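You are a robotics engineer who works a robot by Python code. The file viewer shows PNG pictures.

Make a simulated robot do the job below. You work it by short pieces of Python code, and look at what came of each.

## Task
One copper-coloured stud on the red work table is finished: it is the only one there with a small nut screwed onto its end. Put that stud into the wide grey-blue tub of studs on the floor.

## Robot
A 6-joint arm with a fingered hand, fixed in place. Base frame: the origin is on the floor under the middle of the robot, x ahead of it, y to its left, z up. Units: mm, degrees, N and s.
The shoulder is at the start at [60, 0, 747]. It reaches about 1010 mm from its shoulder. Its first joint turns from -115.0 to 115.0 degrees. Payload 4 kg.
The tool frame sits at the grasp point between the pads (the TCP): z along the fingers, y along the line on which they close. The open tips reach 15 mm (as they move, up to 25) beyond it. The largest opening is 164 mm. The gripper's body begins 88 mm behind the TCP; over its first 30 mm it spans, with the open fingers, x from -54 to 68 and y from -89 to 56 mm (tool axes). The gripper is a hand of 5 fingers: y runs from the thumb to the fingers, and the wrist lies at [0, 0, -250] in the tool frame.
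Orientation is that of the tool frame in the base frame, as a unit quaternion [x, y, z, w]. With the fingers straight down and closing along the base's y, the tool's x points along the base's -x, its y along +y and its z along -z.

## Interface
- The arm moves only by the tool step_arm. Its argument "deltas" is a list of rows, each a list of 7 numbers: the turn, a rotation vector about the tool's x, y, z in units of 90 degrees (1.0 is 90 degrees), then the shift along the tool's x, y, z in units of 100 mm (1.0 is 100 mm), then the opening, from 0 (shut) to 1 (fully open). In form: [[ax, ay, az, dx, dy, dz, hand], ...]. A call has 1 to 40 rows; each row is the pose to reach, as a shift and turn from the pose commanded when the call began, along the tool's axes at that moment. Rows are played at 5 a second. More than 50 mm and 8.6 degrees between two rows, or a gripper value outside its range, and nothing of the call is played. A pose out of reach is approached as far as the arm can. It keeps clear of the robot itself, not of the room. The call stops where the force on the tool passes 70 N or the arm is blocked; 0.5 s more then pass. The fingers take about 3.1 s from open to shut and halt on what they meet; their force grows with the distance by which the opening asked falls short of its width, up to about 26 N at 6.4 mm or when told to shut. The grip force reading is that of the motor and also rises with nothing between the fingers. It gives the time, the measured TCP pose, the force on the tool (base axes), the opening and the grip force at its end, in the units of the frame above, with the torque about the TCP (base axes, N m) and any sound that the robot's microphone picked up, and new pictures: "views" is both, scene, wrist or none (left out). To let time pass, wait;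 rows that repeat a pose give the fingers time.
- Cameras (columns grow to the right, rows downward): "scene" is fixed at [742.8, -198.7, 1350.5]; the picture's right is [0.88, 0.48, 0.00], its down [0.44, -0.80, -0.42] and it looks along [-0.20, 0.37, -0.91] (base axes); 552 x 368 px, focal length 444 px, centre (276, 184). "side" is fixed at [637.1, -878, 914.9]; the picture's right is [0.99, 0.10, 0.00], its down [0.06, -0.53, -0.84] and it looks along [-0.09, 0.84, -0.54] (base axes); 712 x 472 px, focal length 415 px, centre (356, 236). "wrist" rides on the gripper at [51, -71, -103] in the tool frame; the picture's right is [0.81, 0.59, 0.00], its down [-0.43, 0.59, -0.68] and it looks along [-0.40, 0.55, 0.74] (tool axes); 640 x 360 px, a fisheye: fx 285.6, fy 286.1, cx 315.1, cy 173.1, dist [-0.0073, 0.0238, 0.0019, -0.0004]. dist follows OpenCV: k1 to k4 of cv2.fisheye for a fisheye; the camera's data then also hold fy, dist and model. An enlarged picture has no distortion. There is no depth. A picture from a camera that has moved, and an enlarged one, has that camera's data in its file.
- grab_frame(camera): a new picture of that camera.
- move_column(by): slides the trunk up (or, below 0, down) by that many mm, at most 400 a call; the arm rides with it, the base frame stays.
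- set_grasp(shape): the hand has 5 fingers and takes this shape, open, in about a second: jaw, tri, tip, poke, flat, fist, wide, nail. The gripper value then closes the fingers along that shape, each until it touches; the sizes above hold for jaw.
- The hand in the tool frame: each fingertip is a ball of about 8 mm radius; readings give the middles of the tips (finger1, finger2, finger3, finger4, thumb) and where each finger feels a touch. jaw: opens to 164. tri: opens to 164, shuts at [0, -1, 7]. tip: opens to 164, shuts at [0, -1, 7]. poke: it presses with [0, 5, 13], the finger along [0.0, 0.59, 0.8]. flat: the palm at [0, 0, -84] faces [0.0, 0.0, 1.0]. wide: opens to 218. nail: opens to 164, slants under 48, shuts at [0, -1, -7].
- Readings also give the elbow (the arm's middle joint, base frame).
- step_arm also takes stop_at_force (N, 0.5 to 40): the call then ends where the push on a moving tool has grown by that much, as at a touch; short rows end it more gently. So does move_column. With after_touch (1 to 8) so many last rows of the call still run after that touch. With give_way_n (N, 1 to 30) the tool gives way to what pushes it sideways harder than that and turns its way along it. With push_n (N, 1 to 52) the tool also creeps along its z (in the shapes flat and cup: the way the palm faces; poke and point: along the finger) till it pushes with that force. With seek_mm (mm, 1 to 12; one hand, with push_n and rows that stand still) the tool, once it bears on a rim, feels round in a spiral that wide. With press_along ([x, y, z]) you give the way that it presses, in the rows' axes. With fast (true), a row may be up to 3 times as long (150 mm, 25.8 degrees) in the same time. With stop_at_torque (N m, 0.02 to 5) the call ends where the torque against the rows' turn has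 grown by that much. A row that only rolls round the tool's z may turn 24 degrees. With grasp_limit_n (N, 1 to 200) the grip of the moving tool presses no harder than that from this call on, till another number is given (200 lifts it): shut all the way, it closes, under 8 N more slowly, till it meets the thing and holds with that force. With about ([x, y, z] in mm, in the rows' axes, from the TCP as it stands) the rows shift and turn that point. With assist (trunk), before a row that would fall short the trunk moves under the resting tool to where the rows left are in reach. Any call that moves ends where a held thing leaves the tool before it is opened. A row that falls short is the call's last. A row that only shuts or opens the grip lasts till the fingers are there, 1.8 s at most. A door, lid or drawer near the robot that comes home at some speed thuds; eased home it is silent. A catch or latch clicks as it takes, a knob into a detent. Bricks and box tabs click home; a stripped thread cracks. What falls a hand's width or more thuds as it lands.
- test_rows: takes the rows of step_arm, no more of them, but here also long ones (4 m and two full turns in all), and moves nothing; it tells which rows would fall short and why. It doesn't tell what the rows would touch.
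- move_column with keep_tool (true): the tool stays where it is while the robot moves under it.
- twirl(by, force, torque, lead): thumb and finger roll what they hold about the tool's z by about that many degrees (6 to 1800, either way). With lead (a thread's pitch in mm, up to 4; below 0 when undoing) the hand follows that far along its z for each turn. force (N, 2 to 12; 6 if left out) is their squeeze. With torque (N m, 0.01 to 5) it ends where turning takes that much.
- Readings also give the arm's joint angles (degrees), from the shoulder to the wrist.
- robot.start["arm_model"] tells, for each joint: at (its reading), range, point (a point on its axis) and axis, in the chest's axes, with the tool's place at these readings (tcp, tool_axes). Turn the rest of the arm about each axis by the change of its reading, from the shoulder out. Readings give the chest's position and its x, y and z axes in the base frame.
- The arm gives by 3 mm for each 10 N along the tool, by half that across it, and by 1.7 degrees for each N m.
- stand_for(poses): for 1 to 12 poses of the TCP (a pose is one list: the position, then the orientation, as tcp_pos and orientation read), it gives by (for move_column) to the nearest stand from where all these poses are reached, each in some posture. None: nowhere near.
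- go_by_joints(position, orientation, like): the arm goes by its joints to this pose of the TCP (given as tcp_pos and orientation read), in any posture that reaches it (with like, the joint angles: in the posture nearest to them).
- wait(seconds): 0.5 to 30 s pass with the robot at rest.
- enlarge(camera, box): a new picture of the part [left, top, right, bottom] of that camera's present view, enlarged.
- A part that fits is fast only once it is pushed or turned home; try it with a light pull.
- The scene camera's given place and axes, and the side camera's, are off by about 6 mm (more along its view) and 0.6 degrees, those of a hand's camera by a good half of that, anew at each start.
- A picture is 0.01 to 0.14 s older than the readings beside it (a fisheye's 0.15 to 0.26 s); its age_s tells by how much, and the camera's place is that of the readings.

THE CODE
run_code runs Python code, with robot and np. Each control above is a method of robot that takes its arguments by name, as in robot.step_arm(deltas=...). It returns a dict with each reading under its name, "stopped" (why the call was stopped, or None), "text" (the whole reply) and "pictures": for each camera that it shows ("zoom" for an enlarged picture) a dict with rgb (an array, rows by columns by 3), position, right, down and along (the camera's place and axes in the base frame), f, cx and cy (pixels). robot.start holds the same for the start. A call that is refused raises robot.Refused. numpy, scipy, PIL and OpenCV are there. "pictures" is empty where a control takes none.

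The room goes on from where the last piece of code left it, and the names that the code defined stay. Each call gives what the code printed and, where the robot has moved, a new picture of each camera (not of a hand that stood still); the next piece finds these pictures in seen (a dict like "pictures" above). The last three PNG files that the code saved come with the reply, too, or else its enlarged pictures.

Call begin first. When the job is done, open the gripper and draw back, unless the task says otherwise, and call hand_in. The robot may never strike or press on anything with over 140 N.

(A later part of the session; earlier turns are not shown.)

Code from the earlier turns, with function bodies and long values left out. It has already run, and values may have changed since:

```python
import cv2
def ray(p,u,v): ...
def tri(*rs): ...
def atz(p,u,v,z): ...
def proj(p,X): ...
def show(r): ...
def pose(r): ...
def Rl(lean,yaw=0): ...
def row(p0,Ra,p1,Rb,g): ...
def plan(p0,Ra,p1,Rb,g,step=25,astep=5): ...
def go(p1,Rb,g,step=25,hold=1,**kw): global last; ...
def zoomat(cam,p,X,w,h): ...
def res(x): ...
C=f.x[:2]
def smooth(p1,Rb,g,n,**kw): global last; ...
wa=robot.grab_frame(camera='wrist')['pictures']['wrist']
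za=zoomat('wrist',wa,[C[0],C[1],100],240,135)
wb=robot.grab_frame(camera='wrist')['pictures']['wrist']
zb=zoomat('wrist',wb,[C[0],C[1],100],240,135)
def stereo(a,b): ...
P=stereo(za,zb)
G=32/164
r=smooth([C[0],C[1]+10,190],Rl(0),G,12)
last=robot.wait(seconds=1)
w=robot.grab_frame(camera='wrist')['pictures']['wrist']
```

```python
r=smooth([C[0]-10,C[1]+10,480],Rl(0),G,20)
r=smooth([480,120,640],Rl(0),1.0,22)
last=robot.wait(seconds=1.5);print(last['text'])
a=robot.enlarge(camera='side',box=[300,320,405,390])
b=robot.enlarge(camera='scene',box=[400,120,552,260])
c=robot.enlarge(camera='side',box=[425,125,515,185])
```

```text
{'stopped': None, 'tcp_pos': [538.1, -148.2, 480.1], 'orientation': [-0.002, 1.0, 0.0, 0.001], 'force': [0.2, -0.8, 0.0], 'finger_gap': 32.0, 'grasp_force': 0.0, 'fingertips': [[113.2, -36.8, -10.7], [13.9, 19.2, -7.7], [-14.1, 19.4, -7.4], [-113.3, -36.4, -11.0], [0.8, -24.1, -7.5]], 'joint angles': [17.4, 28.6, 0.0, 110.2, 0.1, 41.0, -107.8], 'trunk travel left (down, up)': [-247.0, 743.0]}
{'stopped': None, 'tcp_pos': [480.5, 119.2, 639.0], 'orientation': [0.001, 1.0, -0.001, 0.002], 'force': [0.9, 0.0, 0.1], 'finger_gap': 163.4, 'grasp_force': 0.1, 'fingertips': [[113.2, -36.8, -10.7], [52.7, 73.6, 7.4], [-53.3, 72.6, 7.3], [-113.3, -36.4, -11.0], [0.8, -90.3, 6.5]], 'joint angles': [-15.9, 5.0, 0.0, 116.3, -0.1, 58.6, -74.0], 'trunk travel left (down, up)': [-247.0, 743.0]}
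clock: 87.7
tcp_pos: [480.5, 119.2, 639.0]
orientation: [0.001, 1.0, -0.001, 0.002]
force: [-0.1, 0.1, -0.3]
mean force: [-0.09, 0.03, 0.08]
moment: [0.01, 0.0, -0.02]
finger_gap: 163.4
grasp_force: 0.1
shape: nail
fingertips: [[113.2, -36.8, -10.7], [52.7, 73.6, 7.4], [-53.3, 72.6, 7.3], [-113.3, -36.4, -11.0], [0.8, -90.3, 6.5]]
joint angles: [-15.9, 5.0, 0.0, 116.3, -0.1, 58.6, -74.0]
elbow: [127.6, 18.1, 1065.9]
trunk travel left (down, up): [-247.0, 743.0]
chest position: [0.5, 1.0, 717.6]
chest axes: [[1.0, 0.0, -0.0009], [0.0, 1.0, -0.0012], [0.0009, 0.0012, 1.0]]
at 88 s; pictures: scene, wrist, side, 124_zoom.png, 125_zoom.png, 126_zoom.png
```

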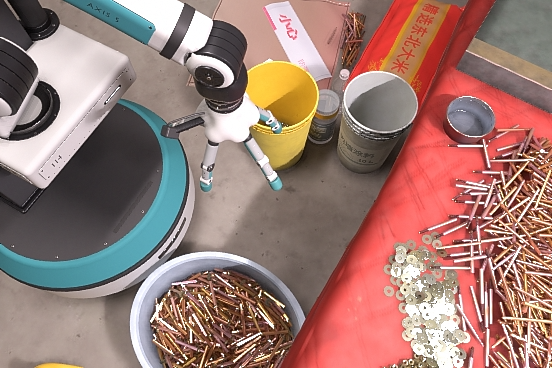

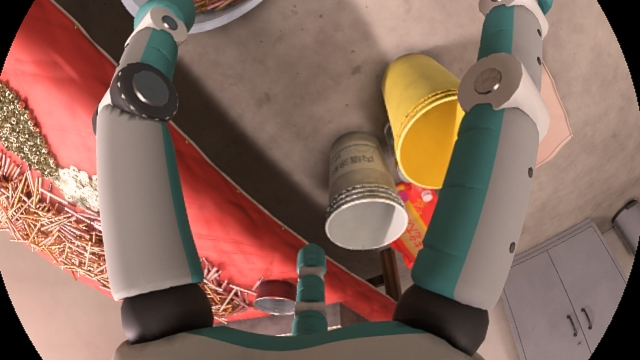

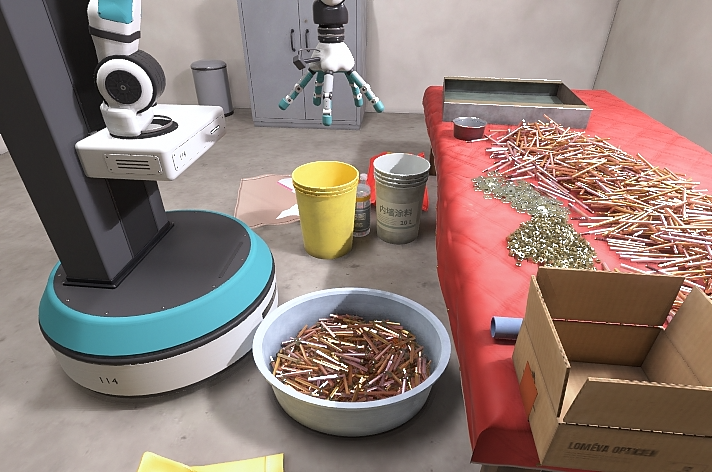

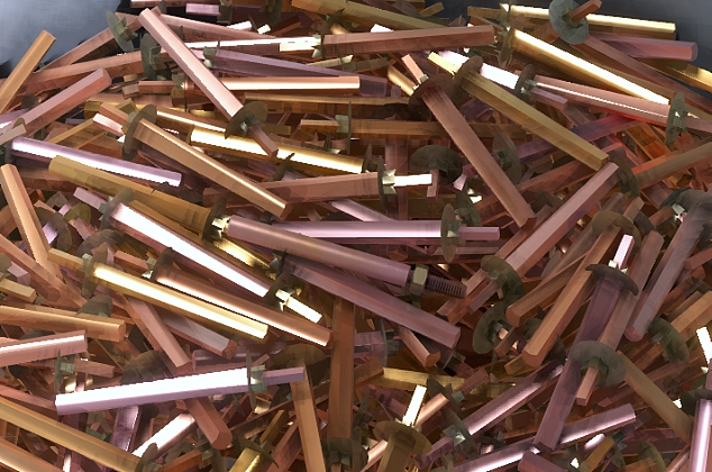

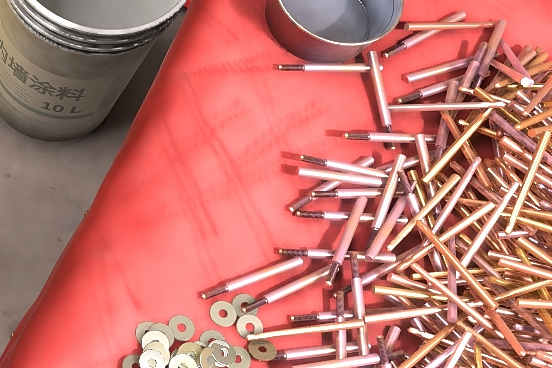

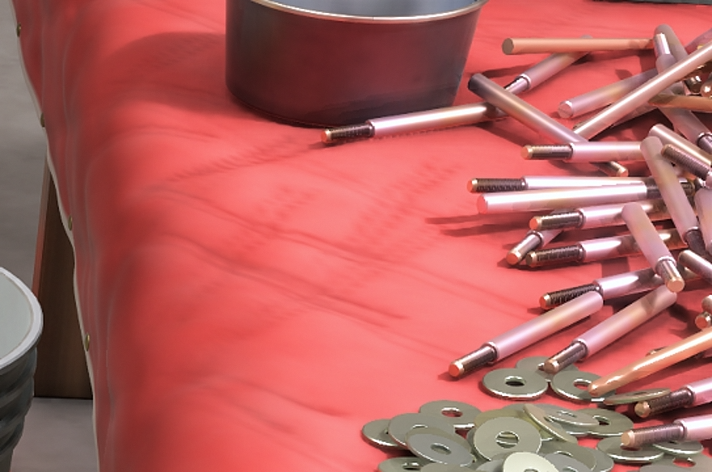

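Request:
hand_in()

```text
Handed in.
```

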